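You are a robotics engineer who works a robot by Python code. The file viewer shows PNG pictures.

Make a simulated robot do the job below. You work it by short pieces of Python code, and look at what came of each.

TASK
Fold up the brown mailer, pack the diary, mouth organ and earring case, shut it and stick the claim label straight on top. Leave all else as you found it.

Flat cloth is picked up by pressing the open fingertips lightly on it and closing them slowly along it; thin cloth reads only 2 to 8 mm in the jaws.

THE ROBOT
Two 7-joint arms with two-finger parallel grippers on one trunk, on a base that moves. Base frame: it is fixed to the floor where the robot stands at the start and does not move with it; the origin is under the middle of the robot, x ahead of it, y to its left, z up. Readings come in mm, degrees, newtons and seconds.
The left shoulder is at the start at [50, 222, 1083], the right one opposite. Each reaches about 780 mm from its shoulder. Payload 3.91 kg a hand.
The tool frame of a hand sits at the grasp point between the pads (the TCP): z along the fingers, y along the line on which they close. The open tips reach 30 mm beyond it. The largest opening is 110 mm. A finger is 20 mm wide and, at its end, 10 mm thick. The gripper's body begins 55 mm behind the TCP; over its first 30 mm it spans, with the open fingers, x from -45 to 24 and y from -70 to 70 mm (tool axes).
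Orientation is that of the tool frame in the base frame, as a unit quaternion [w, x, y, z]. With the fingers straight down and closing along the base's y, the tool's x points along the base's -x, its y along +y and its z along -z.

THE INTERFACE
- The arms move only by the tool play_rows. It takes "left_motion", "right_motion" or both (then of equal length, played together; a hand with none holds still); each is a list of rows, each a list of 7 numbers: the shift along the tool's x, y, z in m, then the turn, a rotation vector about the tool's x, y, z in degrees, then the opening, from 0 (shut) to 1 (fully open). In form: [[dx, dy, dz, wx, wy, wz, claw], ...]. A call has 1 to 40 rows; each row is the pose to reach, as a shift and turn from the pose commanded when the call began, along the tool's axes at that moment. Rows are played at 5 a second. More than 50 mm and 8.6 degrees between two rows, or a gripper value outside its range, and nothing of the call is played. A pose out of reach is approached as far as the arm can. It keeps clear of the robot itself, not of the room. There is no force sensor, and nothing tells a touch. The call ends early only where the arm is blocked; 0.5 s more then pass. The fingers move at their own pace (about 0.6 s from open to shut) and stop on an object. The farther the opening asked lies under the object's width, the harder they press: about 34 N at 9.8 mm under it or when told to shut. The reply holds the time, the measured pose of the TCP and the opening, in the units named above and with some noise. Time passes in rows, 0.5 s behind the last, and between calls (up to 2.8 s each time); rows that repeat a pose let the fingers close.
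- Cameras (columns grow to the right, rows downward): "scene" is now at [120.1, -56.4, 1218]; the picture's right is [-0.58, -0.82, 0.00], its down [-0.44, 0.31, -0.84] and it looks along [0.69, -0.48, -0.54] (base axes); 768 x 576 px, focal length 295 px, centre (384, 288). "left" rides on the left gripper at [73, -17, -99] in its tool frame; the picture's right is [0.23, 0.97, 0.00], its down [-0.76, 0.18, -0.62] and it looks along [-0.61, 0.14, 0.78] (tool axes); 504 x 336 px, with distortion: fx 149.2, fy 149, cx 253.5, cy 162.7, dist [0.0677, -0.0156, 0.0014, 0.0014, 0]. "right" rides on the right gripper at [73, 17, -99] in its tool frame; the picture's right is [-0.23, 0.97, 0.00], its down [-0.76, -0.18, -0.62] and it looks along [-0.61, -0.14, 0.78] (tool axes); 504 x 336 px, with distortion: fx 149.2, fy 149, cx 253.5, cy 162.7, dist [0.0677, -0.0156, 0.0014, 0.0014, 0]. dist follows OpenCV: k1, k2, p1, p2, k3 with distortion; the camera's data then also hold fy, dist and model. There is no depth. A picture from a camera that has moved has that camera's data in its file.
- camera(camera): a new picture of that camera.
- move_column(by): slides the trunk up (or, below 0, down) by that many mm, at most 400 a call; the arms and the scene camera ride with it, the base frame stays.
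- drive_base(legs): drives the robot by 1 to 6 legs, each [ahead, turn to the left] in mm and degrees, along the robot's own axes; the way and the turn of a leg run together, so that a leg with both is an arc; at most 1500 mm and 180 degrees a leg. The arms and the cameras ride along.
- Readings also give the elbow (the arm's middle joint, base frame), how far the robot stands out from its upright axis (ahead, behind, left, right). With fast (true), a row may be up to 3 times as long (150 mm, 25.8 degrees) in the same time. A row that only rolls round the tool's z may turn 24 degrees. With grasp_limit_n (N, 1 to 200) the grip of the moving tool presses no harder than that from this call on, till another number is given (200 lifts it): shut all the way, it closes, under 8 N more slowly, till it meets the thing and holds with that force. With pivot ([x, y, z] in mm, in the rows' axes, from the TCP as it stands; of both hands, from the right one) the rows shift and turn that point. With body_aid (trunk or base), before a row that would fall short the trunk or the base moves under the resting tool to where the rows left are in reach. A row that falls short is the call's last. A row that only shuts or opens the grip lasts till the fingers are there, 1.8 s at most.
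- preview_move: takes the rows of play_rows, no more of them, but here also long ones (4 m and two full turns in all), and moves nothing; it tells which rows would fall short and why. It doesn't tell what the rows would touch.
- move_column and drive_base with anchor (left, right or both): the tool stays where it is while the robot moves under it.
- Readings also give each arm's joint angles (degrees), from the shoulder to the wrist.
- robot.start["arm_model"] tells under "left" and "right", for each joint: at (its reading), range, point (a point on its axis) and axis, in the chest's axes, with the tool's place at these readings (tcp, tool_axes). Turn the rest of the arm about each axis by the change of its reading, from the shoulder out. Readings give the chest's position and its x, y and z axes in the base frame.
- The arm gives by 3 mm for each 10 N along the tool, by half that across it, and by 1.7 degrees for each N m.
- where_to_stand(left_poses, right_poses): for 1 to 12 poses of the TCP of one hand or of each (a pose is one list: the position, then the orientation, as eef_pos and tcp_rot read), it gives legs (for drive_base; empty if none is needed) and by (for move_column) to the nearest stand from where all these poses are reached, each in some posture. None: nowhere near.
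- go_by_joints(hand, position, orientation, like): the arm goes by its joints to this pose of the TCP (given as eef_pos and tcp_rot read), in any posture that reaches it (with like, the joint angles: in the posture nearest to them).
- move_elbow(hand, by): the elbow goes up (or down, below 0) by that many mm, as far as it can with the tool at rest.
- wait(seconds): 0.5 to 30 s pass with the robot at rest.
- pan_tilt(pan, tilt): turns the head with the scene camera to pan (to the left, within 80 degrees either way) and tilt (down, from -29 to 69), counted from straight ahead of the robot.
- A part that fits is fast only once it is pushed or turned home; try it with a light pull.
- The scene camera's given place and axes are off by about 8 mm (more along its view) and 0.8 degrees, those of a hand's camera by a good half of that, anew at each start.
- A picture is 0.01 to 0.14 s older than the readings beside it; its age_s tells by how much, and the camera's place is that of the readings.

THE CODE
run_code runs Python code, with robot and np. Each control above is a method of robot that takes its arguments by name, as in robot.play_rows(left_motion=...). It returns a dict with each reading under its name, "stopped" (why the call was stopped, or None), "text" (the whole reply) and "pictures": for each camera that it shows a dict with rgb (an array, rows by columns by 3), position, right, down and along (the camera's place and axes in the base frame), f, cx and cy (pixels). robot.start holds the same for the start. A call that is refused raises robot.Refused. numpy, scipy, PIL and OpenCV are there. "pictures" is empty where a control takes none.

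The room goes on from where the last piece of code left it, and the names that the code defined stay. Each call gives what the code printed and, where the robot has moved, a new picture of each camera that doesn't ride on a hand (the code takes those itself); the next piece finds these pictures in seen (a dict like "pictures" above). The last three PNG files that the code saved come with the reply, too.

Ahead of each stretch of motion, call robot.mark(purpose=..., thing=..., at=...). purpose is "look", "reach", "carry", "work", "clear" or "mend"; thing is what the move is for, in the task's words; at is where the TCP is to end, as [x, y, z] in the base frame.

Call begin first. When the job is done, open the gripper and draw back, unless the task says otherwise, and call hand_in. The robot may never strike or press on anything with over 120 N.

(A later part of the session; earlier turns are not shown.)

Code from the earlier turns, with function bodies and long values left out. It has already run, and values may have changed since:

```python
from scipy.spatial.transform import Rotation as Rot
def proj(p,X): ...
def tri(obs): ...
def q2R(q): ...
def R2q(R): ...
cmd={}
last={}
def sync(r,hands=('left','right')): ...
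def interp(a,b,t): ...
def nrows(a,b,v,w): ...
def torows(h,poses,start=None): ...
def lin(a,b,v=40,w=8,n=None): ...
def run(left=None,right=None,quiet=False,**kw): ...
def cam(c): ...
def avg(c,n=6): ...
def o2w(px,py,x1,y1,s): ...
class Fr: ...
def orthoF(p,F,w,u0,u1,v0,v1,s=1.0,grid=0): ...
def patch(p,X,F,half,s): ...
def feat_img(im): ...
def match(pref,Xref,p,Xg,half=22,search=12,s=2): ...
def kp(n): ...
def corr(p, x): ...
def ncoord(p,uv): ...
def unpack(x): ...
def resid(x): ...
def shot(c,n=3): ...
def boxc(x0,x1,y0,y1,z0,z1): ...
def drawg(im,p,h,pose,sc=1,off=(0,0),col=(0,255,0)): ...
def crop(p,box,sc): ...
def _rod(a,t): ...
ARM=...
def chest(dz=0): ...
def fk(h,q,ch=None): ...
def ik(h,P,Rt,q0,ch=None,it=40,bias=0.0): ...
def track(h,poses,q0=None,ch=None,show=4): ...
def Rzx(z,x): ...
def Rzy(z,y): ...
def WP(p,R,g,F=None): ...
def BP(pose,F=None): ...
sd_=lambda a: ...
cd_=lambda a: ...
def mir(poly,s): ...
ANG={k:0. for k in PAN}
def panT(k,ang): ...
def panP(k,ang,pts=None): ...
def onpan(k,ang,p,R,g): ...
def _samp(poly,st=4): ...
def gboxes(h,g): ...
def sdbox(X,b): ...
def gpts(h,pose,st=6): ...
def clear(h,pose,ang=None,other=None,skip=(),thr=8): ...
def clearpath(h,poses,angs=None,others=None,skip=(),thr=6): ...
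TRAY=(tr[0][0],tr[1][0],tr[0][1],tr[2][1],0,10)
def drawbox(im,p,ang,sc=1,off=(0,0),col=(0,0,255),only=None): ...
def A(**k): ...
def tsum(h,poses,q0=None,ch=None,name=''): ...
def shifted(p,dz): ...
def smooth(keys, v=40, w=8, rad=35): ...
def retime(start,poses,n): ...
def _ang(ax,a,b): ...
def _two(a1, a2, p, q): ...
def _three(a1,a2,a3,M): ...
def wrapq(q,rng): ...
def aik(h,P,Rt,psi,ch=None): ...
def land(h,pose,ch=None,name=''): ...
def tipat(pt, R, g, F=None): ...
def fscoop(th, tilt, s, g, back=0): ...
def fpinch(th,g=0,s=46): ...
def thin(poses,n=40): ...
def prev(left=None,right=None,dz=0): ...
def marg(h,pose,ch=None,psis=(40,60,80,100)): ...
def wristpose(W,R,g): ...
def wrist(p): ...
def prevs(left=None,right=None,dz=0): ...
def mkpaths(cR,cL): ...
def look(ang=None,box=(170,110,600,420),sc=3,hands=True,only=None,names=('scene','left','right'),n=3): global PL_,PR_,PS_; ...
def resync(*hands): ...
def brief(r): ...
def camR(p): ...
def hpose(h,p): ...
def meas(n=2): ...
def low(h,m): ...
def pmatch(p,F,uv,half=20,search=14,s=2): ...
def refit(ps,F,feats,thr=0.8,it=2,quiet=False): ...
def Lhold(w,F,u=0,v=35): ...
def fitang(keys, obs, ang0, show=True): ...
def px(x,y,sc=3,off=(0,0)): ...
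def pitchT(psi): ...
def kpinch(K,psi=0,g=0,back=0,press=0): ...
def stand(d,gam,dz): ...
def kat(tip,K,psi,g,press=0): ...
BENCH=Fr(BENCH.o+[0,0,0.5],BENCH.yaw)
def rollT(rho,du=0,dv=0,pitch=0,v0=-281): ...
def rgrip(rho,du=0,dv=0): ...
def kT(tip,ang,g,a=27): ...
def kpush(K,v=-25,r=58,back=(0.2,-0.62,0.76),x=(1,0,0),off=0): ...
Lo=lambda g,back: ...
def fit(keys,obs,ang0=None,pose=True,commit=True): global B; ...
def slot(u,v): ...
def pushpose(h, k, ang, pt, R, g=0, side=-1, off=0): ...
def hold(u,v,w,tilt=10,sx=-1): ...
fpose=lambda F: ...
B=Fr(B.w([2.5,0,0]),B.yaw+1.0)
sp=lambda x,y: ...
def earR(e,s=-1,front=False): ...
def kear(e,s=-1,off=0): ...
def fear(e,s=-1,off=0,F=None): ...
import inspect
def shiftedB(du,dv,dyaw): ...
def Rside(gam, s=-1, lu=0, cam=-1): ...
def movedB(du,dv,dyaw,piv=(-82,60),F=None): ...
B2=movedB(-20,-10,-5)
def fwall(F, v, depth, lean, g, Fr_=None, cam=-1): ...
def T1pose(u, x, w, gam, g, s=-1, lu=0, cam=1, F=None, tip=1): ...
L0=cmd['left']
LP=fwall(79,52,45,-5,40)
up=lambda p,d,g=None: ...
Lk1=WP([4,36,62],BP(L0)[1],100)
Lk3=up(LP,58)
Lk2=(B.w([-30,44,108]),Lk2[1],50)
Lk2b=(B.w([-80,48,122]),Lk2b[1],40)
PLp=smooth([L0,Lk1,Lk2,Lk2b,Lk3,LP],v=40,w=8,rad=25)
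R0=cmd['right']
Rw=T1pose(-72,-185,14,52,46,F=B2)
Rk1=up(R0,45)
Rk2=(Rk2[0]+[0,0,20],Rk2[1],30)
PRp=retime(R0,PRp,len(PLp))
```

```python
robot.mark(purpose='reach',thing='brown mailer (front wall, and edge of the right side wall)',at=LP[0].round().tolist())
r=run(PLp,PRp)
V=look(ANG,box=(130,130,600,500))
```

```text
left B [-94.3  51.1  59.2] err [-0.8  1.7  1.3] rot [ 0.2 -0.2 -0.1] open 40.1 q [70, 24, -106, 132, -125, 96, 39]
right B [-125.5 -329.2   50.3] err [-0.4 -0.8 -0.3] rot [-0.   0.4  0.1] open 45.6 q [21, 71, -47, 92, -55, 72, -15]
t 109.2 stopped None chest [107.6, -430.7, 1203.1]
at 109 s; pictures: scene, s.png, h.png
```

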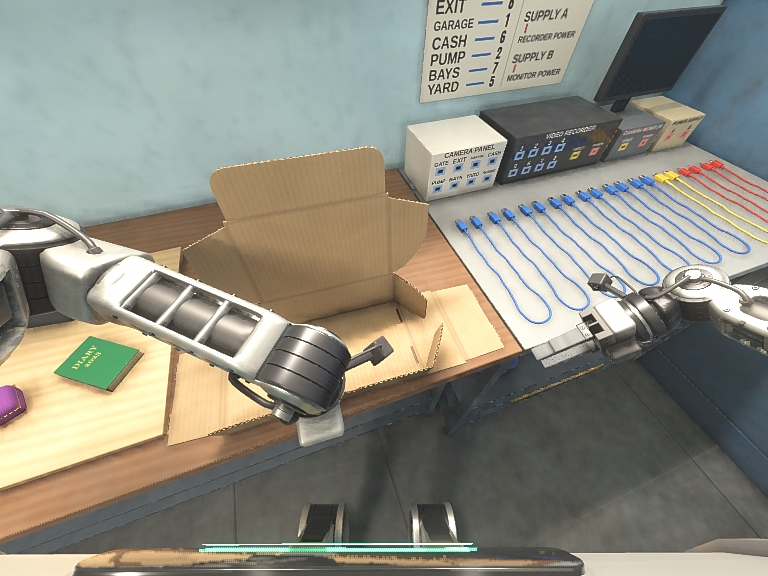

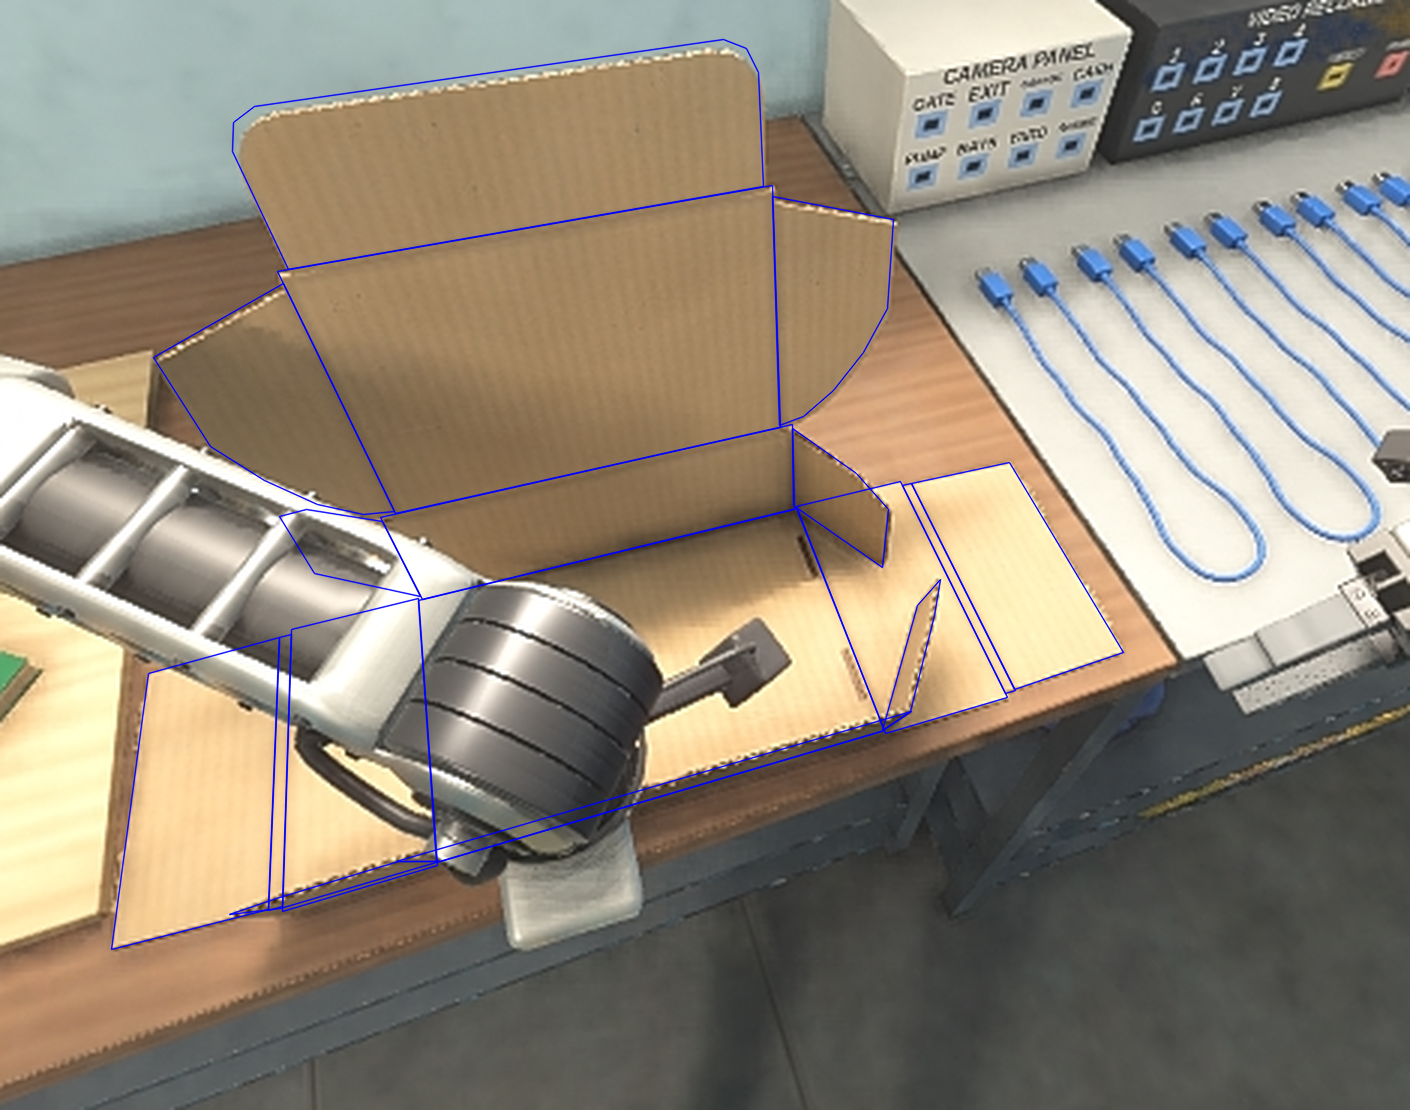

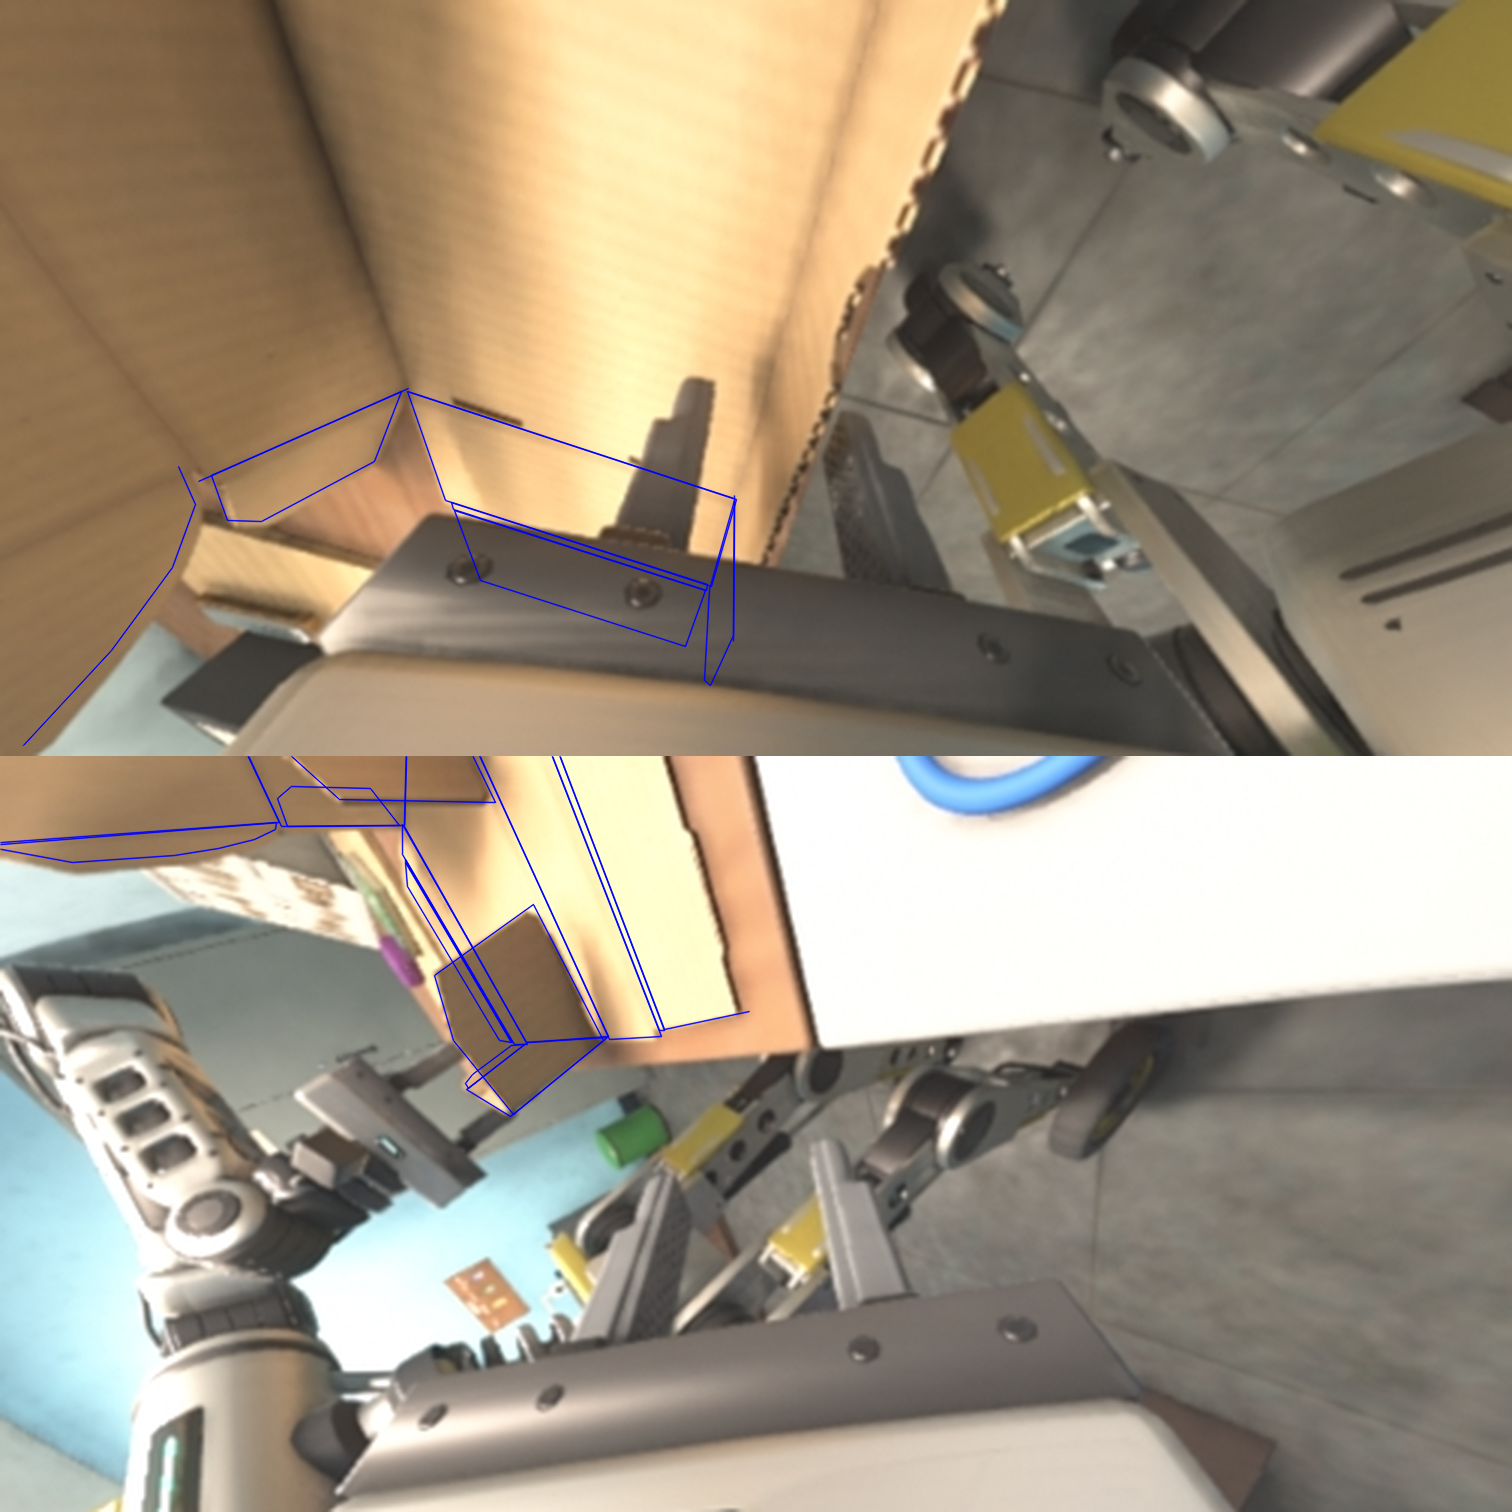

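```python
LPc=(LP[0],LP[1],0.)
LP2=fwall(79,52,45,-5,0,B2)
robot.mark(purpose='carry',thing='brown mailer (slide so that the side wall can be lifted)',at=LP2[0].round().tolist())
P=[LPc,LPc]+lin(LPc,LP2,n=4)
r=run(P)
Bold=B; B=B2; ANG.update(F=79)
V=look(ANG,box=(130,130,600,500))
```

```text
left B [-114.8   41.6   58.3] err [-0.4  1.2  0.4] rot [ 0.2 -0.5  0.1] open 2.5 q [69, 20, -108, 132, -126, 97, 39]
right B [-125.5 -329.2   50.2] err [-0.4 -0.8 -0.4] rot [-0.   0.4  0.1] open 45.6 q [21, 71, -47, 92, -55, 72, -15]
t 111.1 stopped None chest [107.7, -430.5, 1203.1]
at 111 s; pictures: scene, s.png, h.png
```

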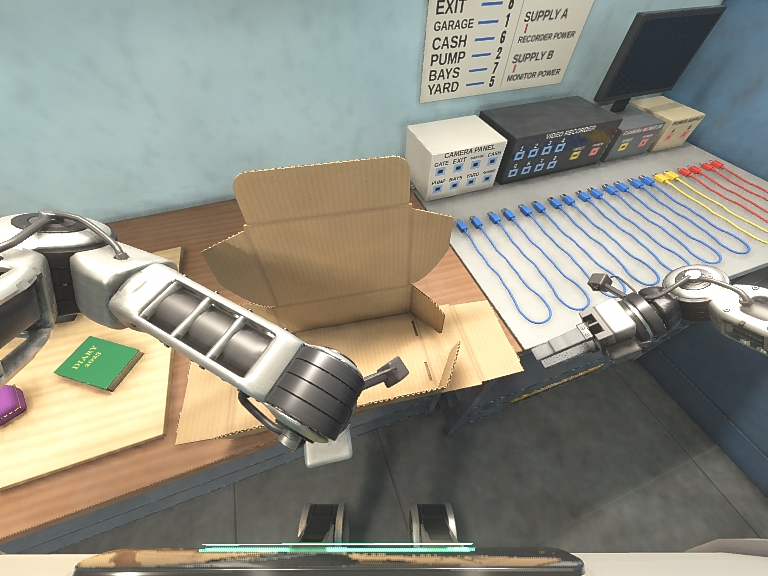

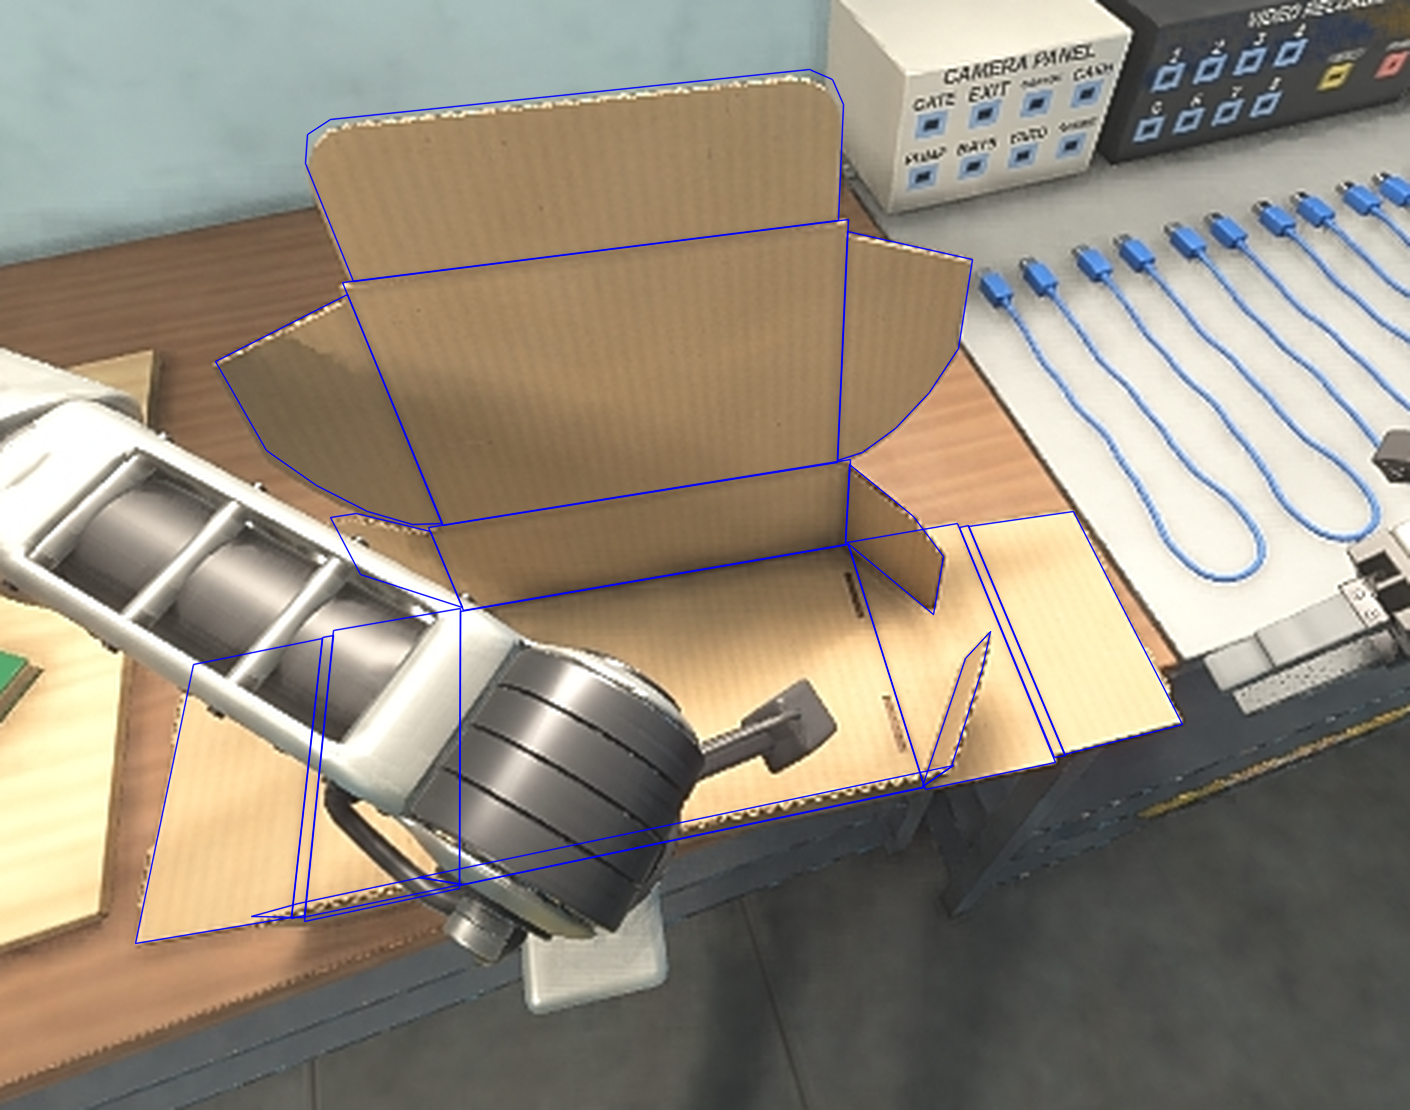

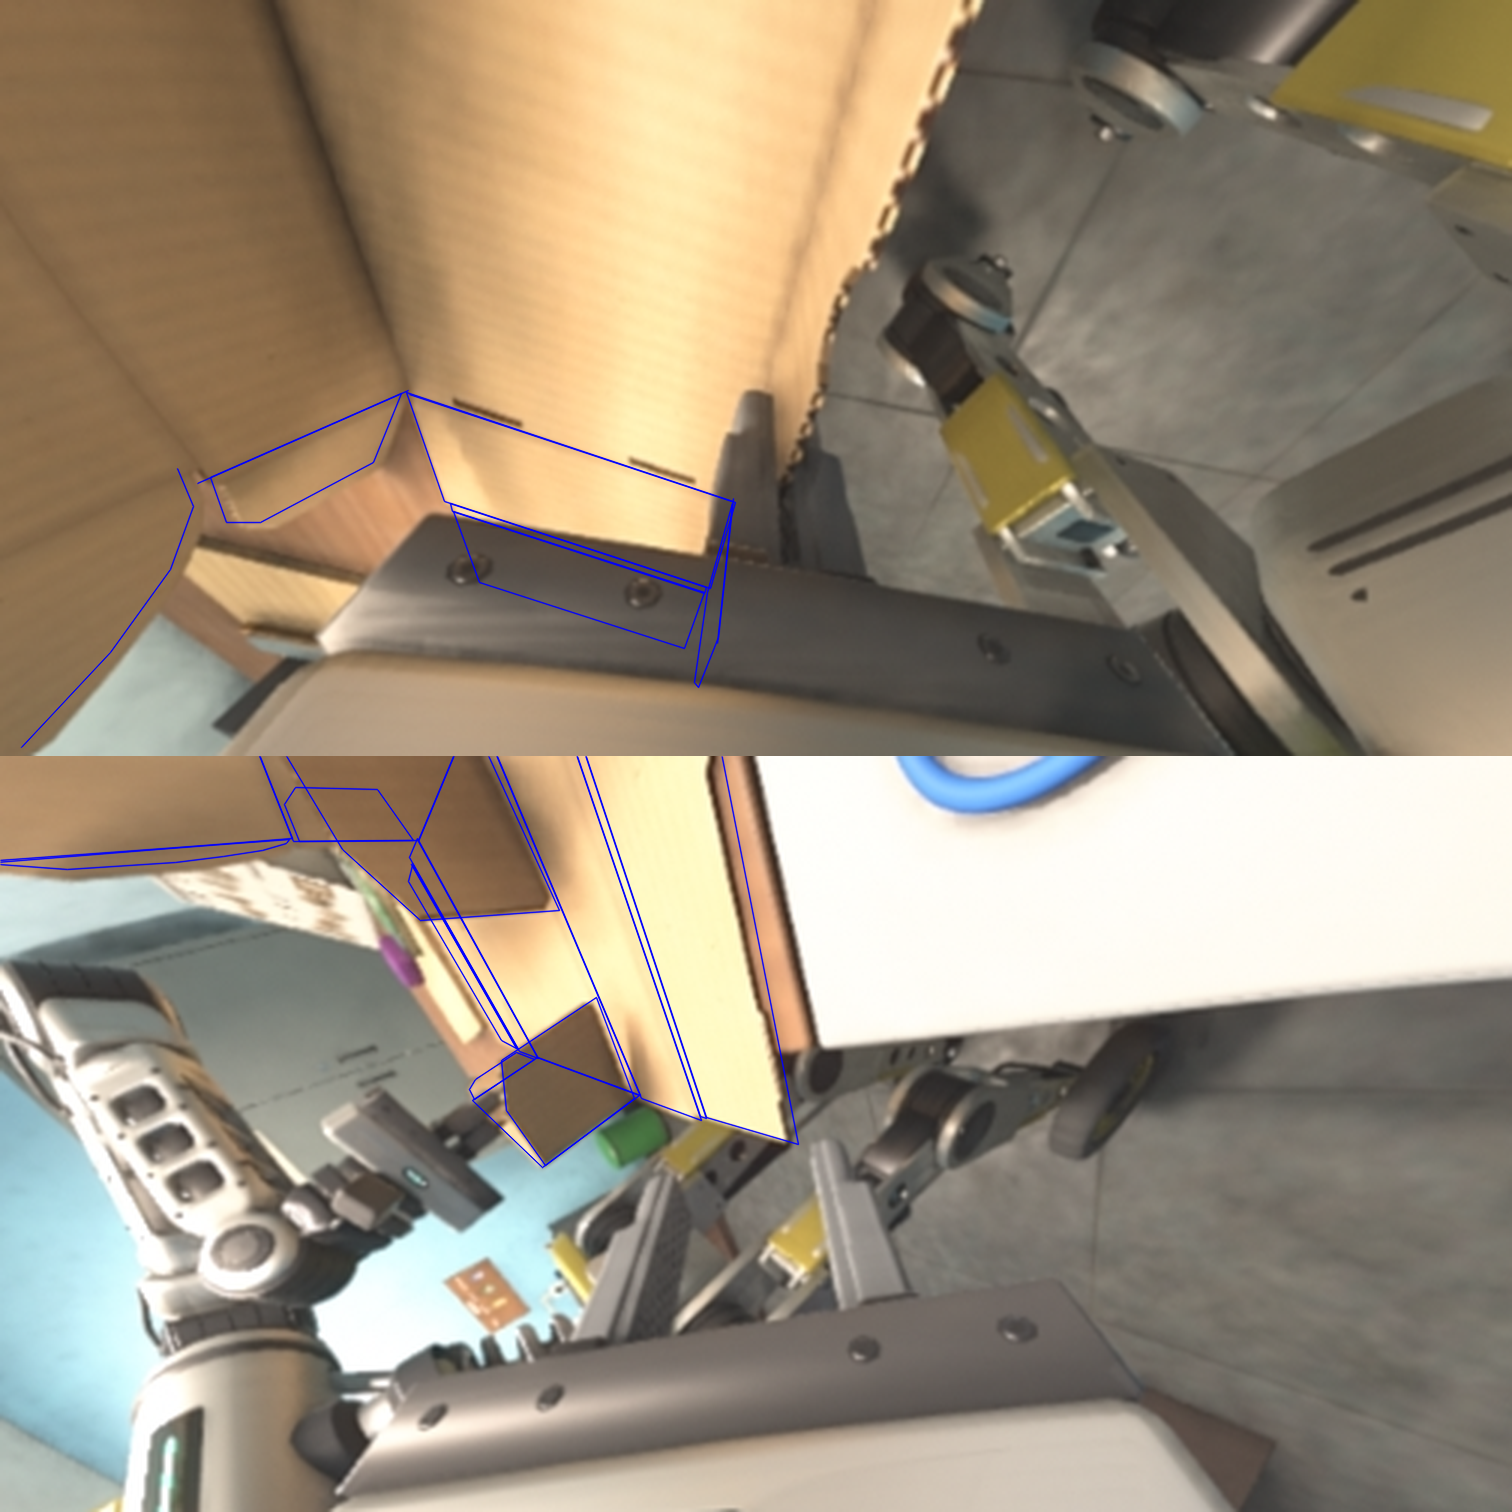

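```python
ANG.update(F=76)
def straddle(ui,v,g,w=0,tilt=5,lean=10,cam=-1,F=None):
    # inner fingertip (pad at u=ui) on the base, outer finger outside the front wall
    R=Rzx([-sd_(tilt),-sd_(lean),-np.sqrt(1-sd_(tilt)**2-sd_(lean)**2)],[0,cam,0])
    R=Rzy(R.apply([0,0,1.]),[cam,0,0]); y=R.apply([0,cam,0.]); z=R.apply([0,0,1.])   # y: toward +u
    c=np.array([R.apply([a,cam*b,0]) for a in(-10,10) for b in(0,10)])
    T=np.array([ui,v,w-c[:,2].min()])
    return WP(T-30*z-y*g/2,R,g,F)
LH0=straddle(-25,50,101,3); LH=straddle(-25,50,101,-8.5)
print(BP(LH0)[0],BP(LH0)[1].as_matrix().round(2))
L0=cmd['left']
Lo=interp(L0,LH0,0.12); Lo=(Lo[0],Lo[1],60.)
PL=[Lo]+[ (p[0],p[1],101.) for p in lin(Lo,LH0,n=3)]+lin(LH0,LH,n=2)
def arcT(th,r,u,gam,g,lu=0,s=-1): return T1pose(u,-r*cd_(th)-1.35*sd_(th),r*sd_(th)-1.35-1.35*cd_(th),gam,g,s,lu)
R0=cmd['right']
PR=lin(R0,T1pose(-72,-166,-10,52,46),n=5)+[T1pose(-72,-156,-10,52,46),T1pose(-72,-143,-9,52,46)]
TH1=[(2,127),(7,110),(14,96),(21,90),(28,88),(35,88),(42,88),(49,88),(55,89)]
angs=[ANG]*len(PR)
for th,r_ in TH1:
    PR.append(arcT(th,r_,np.interp(th,[38,85],[-72,-8]),52,np.interp(th,[15,45],[46,75]),np.interp(th,[38,85],[0,6])))
    angs.append(A(SR=max(th,15) if th>5 else 8,F=np.interp(th,[20,38],[76,60]),FR=np.interp(th,[35,55],[55,70]),KR=np.interp(th,[25,55],[62,78])))
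PL=PL+[LH]*(len(PR)-len(PL))
clearpath('left',PL,angs,PR); clearpath('right',PR,angs,PL)
print(prevs(PL,PR)); land('left',LH); land('right',PR[-1])
```

```text
[-72.69  55.98  39.36] [[ 0.   -1.   -0.09]
 [-0.98  0.02 -0.17]
 [ 0.17  0.09 -0.98]]
left clear: {('tip-', 'bench'): (-5.8, 15), ('tip-', 'base'): (-4.9, 5), ('bulge', 'F'): (3.5, 9), ('fin+', 'F'): (-1.1, 13)}
right clear: {('tip+', 'IR'): (-6.3, 9), ('fin+', 'IR'): (-8.6, 11), ('tip+', 'PR'): (4.1, 14)}
every row is in reach
 left  | br1 psi 30-120 best 60 m16 [24, 35, -61, 128, -135, 96, -6] | br-1 psi 30-120 best 120 m16 [87, 30, -127, 128, 61, -51, -152]
 right  | br1 psi 10-100 best 60 m27 [16, 56, -30, 117, -78, 71, 23] | br-1 psi 10-90 best 40 m17 [7, 40, -12, 117, 92, -88, -155]
at 111 s; pictures: scene
```

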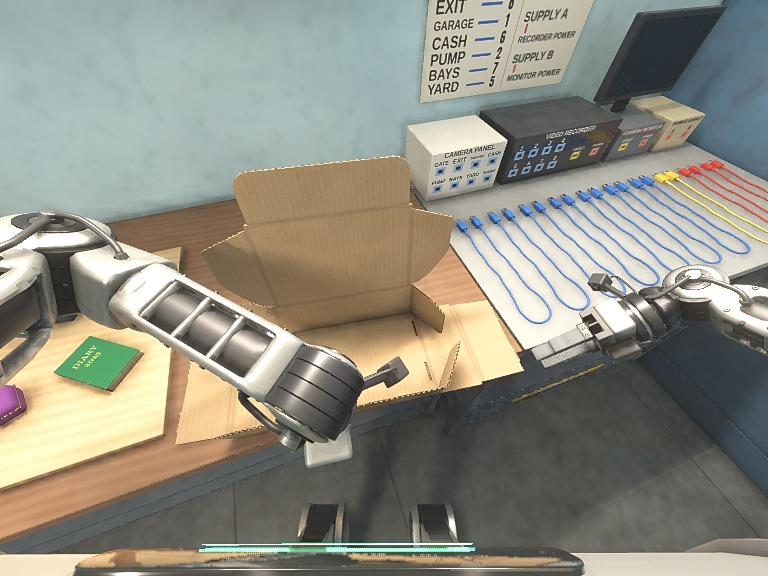

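```python
LH0=straddle(-25,50,108,3); LH=straddle(-25,50,108,-8.5)
Lo=interp(L0,LH0,0.12); Lo=(Lo[0],Lo[1],60.)
PL=[Lo]+[ (p[0],p[1],108.) for p in lin(Lo,LH0,n=3)]+lin(LH0,LH,n=2)
robot.mark(purpose='work',thing='brown mailer (raise the right side wall)',at=PR[-2][0].round().tolist())
r=run(PL,PR[:-1])
V=look(A(SR=49,F=64,FR=68,KR=76),box=(130,130,600,500))
```

```text
left B [-76.   56.8  34.8] err [0.2 0.7 6.6] rot [-0.1 -1.9  0.4] open 108.2 q [66, 39, -105, 130, -124, 70, 18]
right B [ -58.5 -184.5  113.6] err [-0.8 -0.7  1.4] rot [-0.6  0.6  0.1] open 75.4 q [28, 66, -49, 117, -68, 60, 17]
t 114.6 stopped None chest [106.2, -429.1, 1203.9]
at 115 s; pictures: scene, s.png, h.png
```

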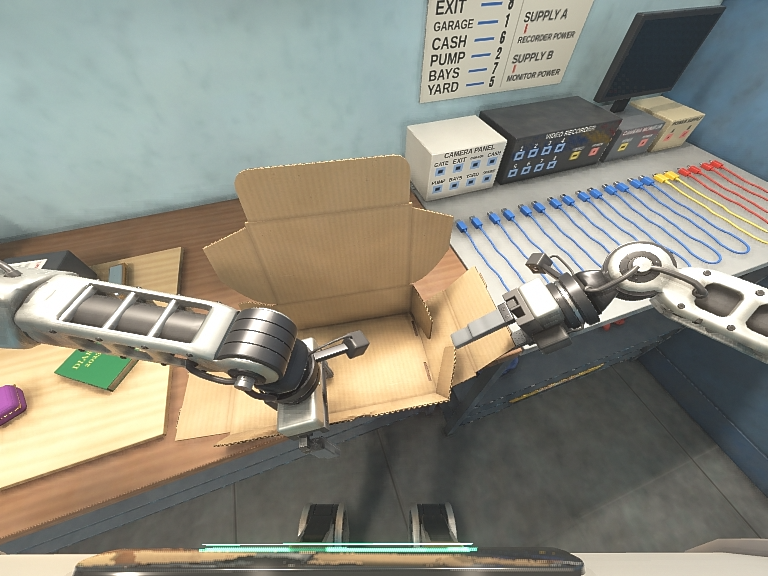

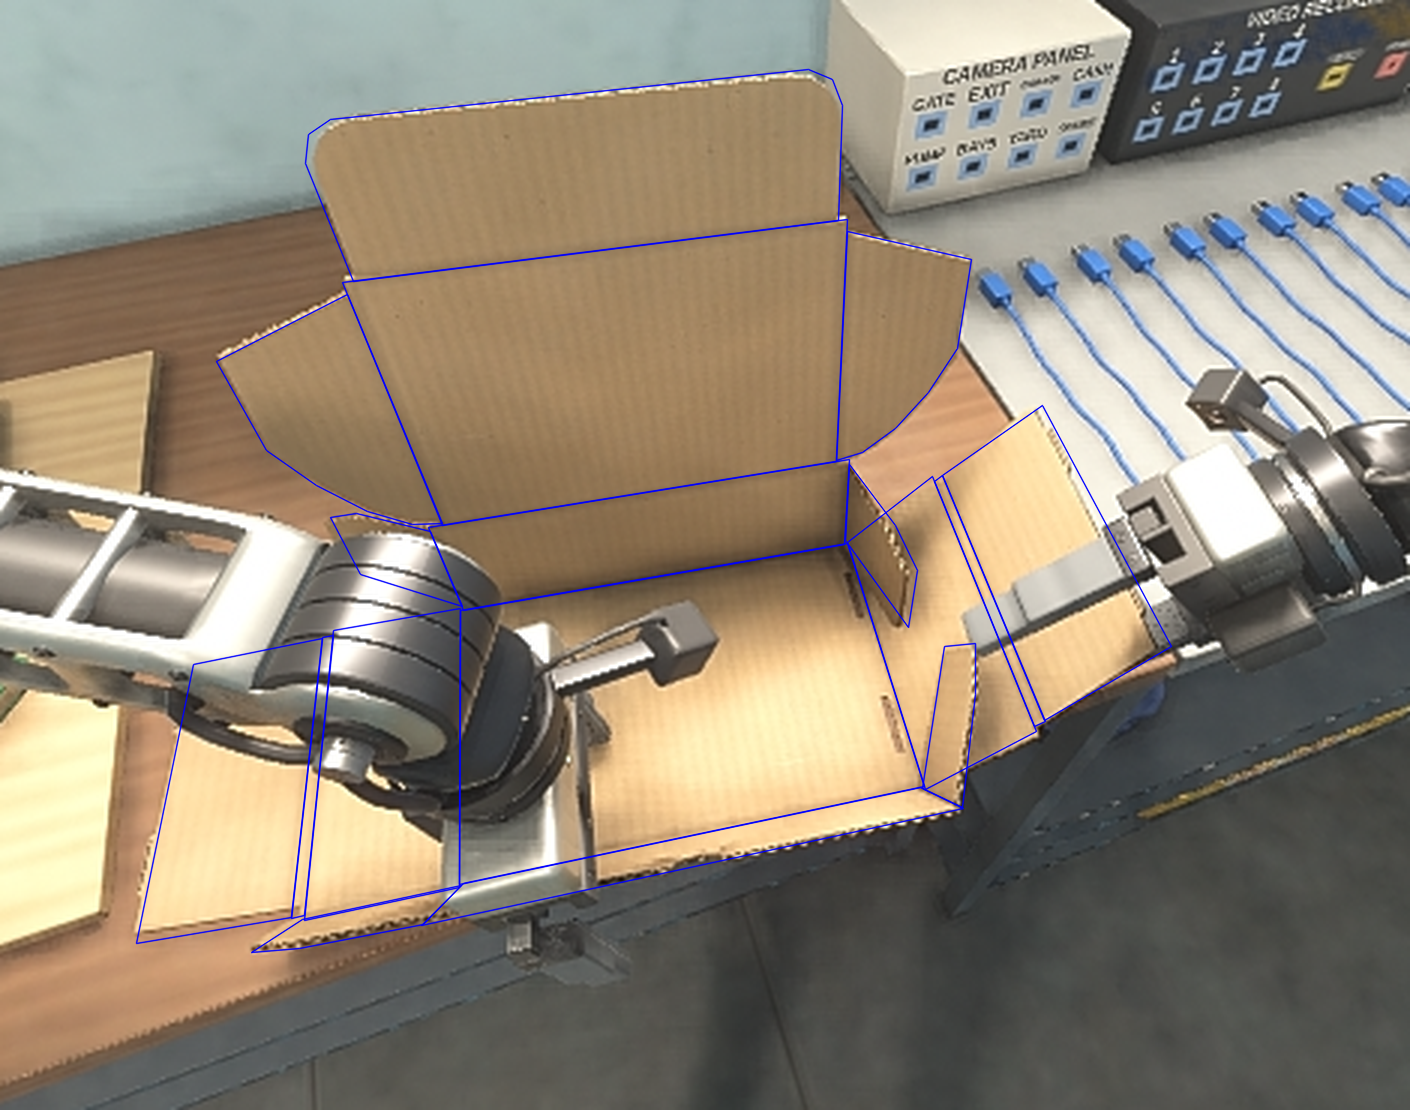

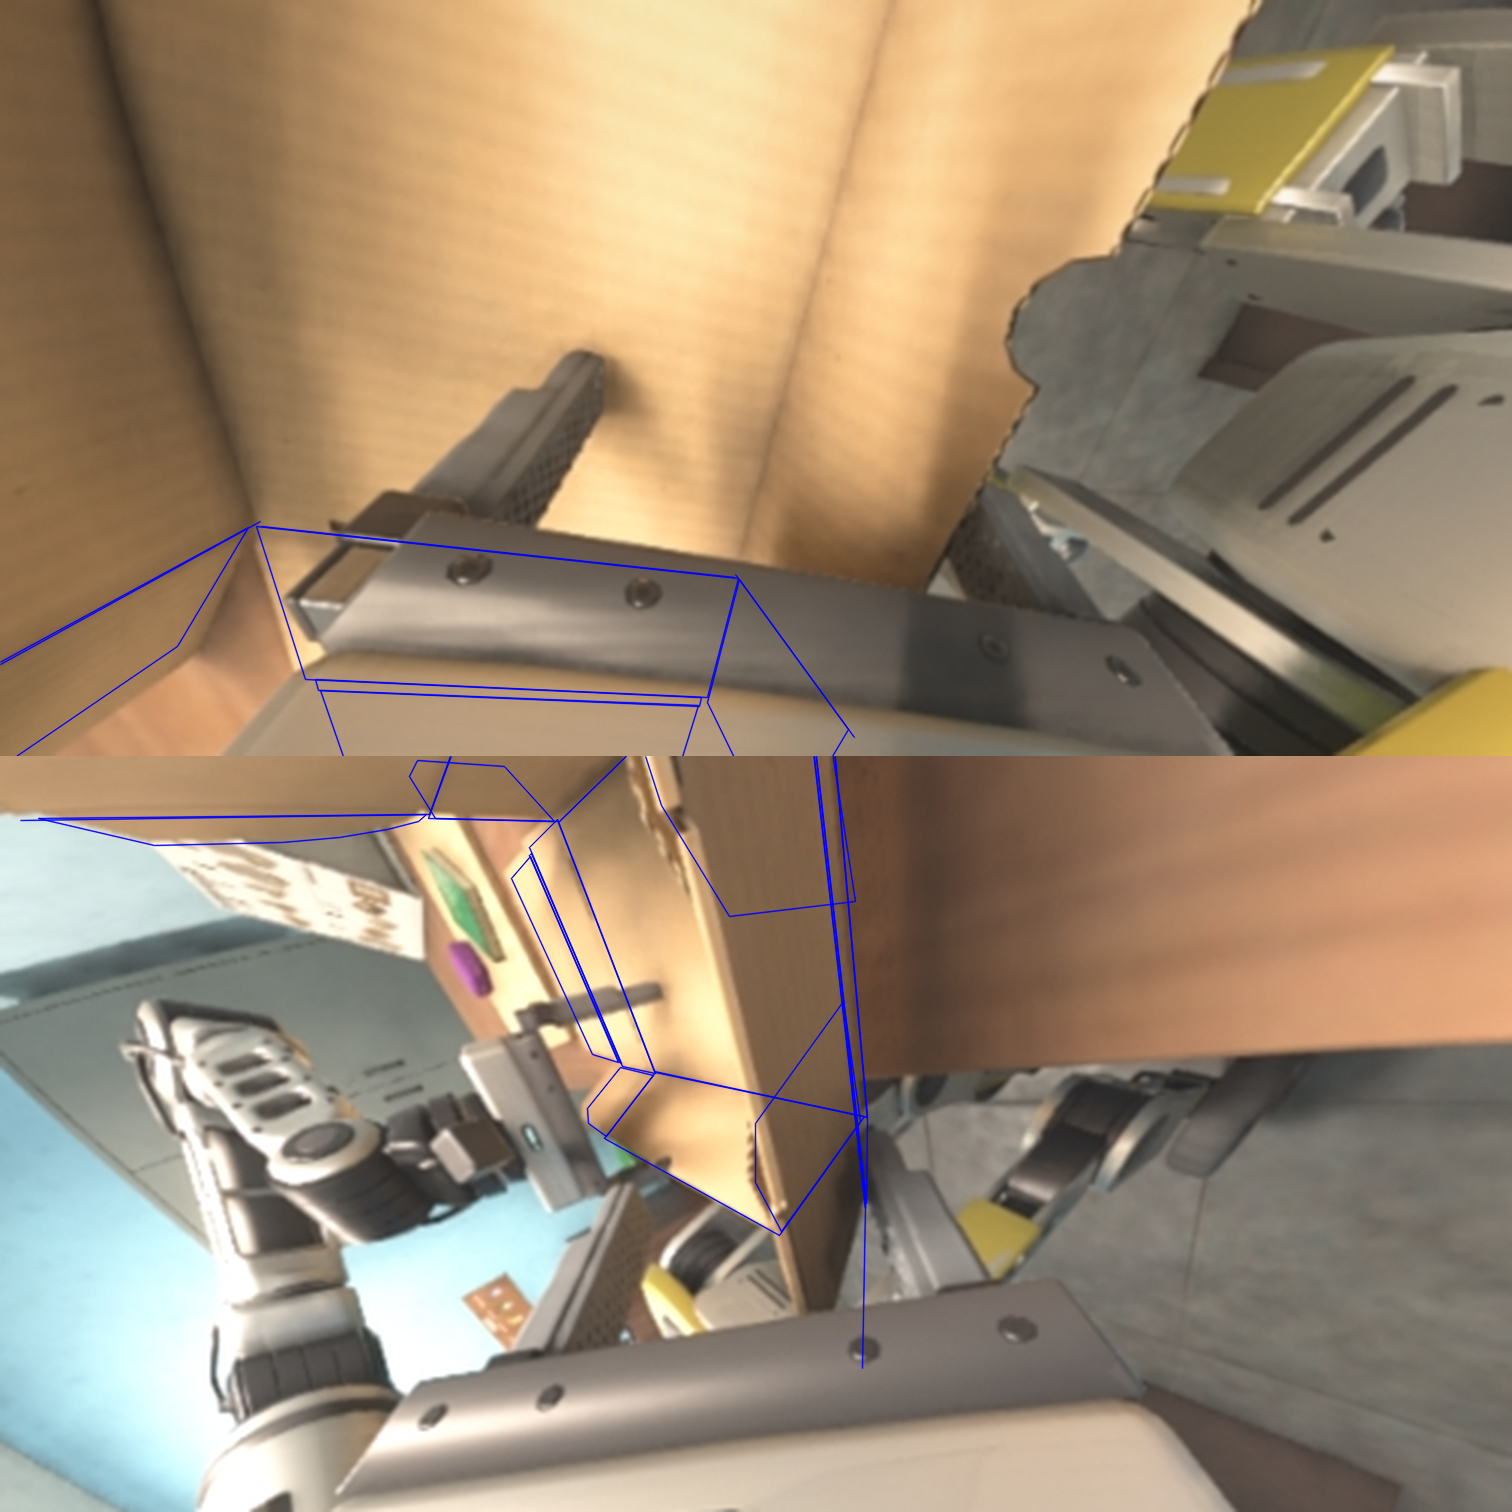

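```python
ANG.update(SR=49,F=64,FR=68,KR=80,SL=2)
def inner(psi,d,th=90,off=1.35,split=0.52):
    # (x,w) of the point d along the inner wall's outer face
    a=90-th; S=np.array([-76*sd_(a),76*cd_(a)-1.35]); a1=psi*split-a; a2=psi-a
    return S+6.5*np.array([sd_(a1),cd_(a1)])+d*np.array([sd_(a2),cd_(a2)])+off*np.array([-cd_(a2),sd_(a2)])
def rollang(psi,th=90,s=-1,**k):
    c='R' if s<0 else 'L'
    return A(**{'S'+c:th,'P'+c:psi*0.52,'I'+c:psi*0.48},**k)
PR=[];angs=[];PL=[]
seq=[(56,5,8,-47,52,75,98),(63,7,12,-38,52,75,93),(70,10,16,-29,52,75,88),(77,14,21,-21,52,72,83),(83,18,26,-14,51,69,79),(88,22,30,-10,50,66,75),(90,30,32,-8,50,63,71),(90,40,32,-8,50,60,67)]
for th,psi,d,u,gam,g,gl in seq:
    x,w=inner(psi,d,th); PR.append(T1pose(u,x,w,gam,g,lu=np.interp(u,[-72,-8],[0,6])))
    PL.append(straddle(-25,50,gl,-8.5)); angs.append(rollang(psi,th,F=np.interp(gl,[67,95],[87,64]),FR=min(90,th+15),KR=min(90,th+25)))
# last: outer corner of the lower fingertip carries the wall
x,w=inner(52,22)+10*np.array([cd_(50),sd_(50)]); PR.append(T1pose(-8,x,w,50,58,lu=6)); PL.append(PL[-1]); angs.append(rollang(52,F=87,FR=90,KR=90))
for p in [cmd['right']]+PR: print(BP(p)[0].round(1),p[2])
clearpath('left',PL,angs,PR); clearpath('right',PR,angs,PL)
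print(prevs(PL,PR))
```

```text
[ -57.8 -183.8  112.2] 75.0
[ -48.2 -176.   121.6] 75.0
[ -39.7 -167.5  131.1] 75.0
[ -31.1 -156.8  139.8] 75.0
[ -23.5 -144.6  147. ] 72.0
[ -16.8 -131.4  152. ] 69.0
[ -13.  -118.7  154.1] 66.0
[ -11.1 -110.5  152.6] 63.0
[ -11.1 -106.2  148.3] 60.0
[ -11.1 -102.8  144.1] 58.0
left clear: {('tip-', 'bench'): (-5.8, 8), ('tip-', 'base'): (-4.9, 0), ('fin+', 'F'): (-3.0, 3), ('bulge', 'F'): (0.2, 8), ('body', 'F'): (3.8, 8), ('tip+', 'bench'): (0.8, 7), ('tip+', 'F'): (4.8, 8)}
right clear: {('tip+', 'IR'): (-0.9, 7)}
every row is in reach
at 115 s; pictures: scene
```

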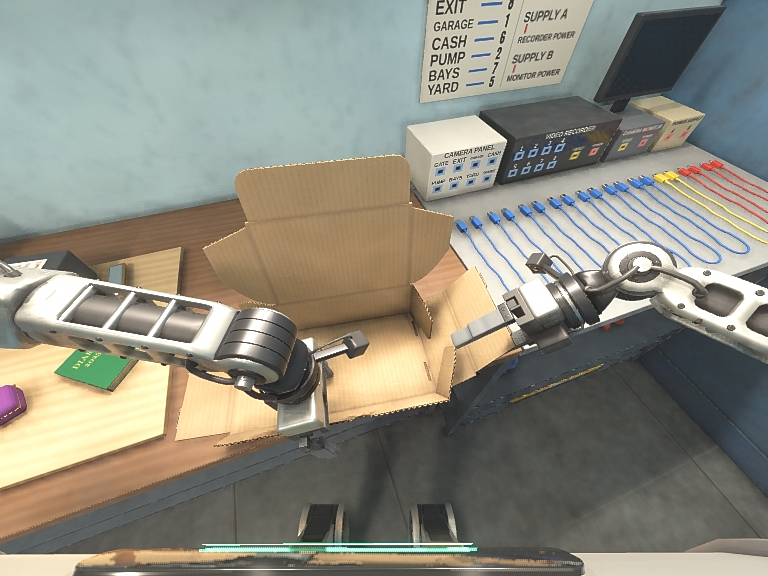

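```python
robot.mark(purpose='work',thing='brown mailer (right side wall up, inner wall over)',at=PR[-1][0].round().tolist())
r=run(PL,PR)
V=look(angs[-1],box=(130,130,600,500))
```

```text
left B [-57.2  55.8  34. ] err [-1.5  0.1  7.6] rot [-0.2 -1.2  0.3] open 66.2 q [67, 40, -104, 127, -120, 68, 14]
right B [ -13.1 -104.   145.5] err [-1.9 -1.2  1.4] rot [-0.3  0.1 -0.3] open 58.3 q [40, 51, -54, 120, -86, 59, 42]
t 117.3 stopped None chest [106.4, -428.2, 1203.4]
at 117 s; pictures: scene, s.png, h.png
```

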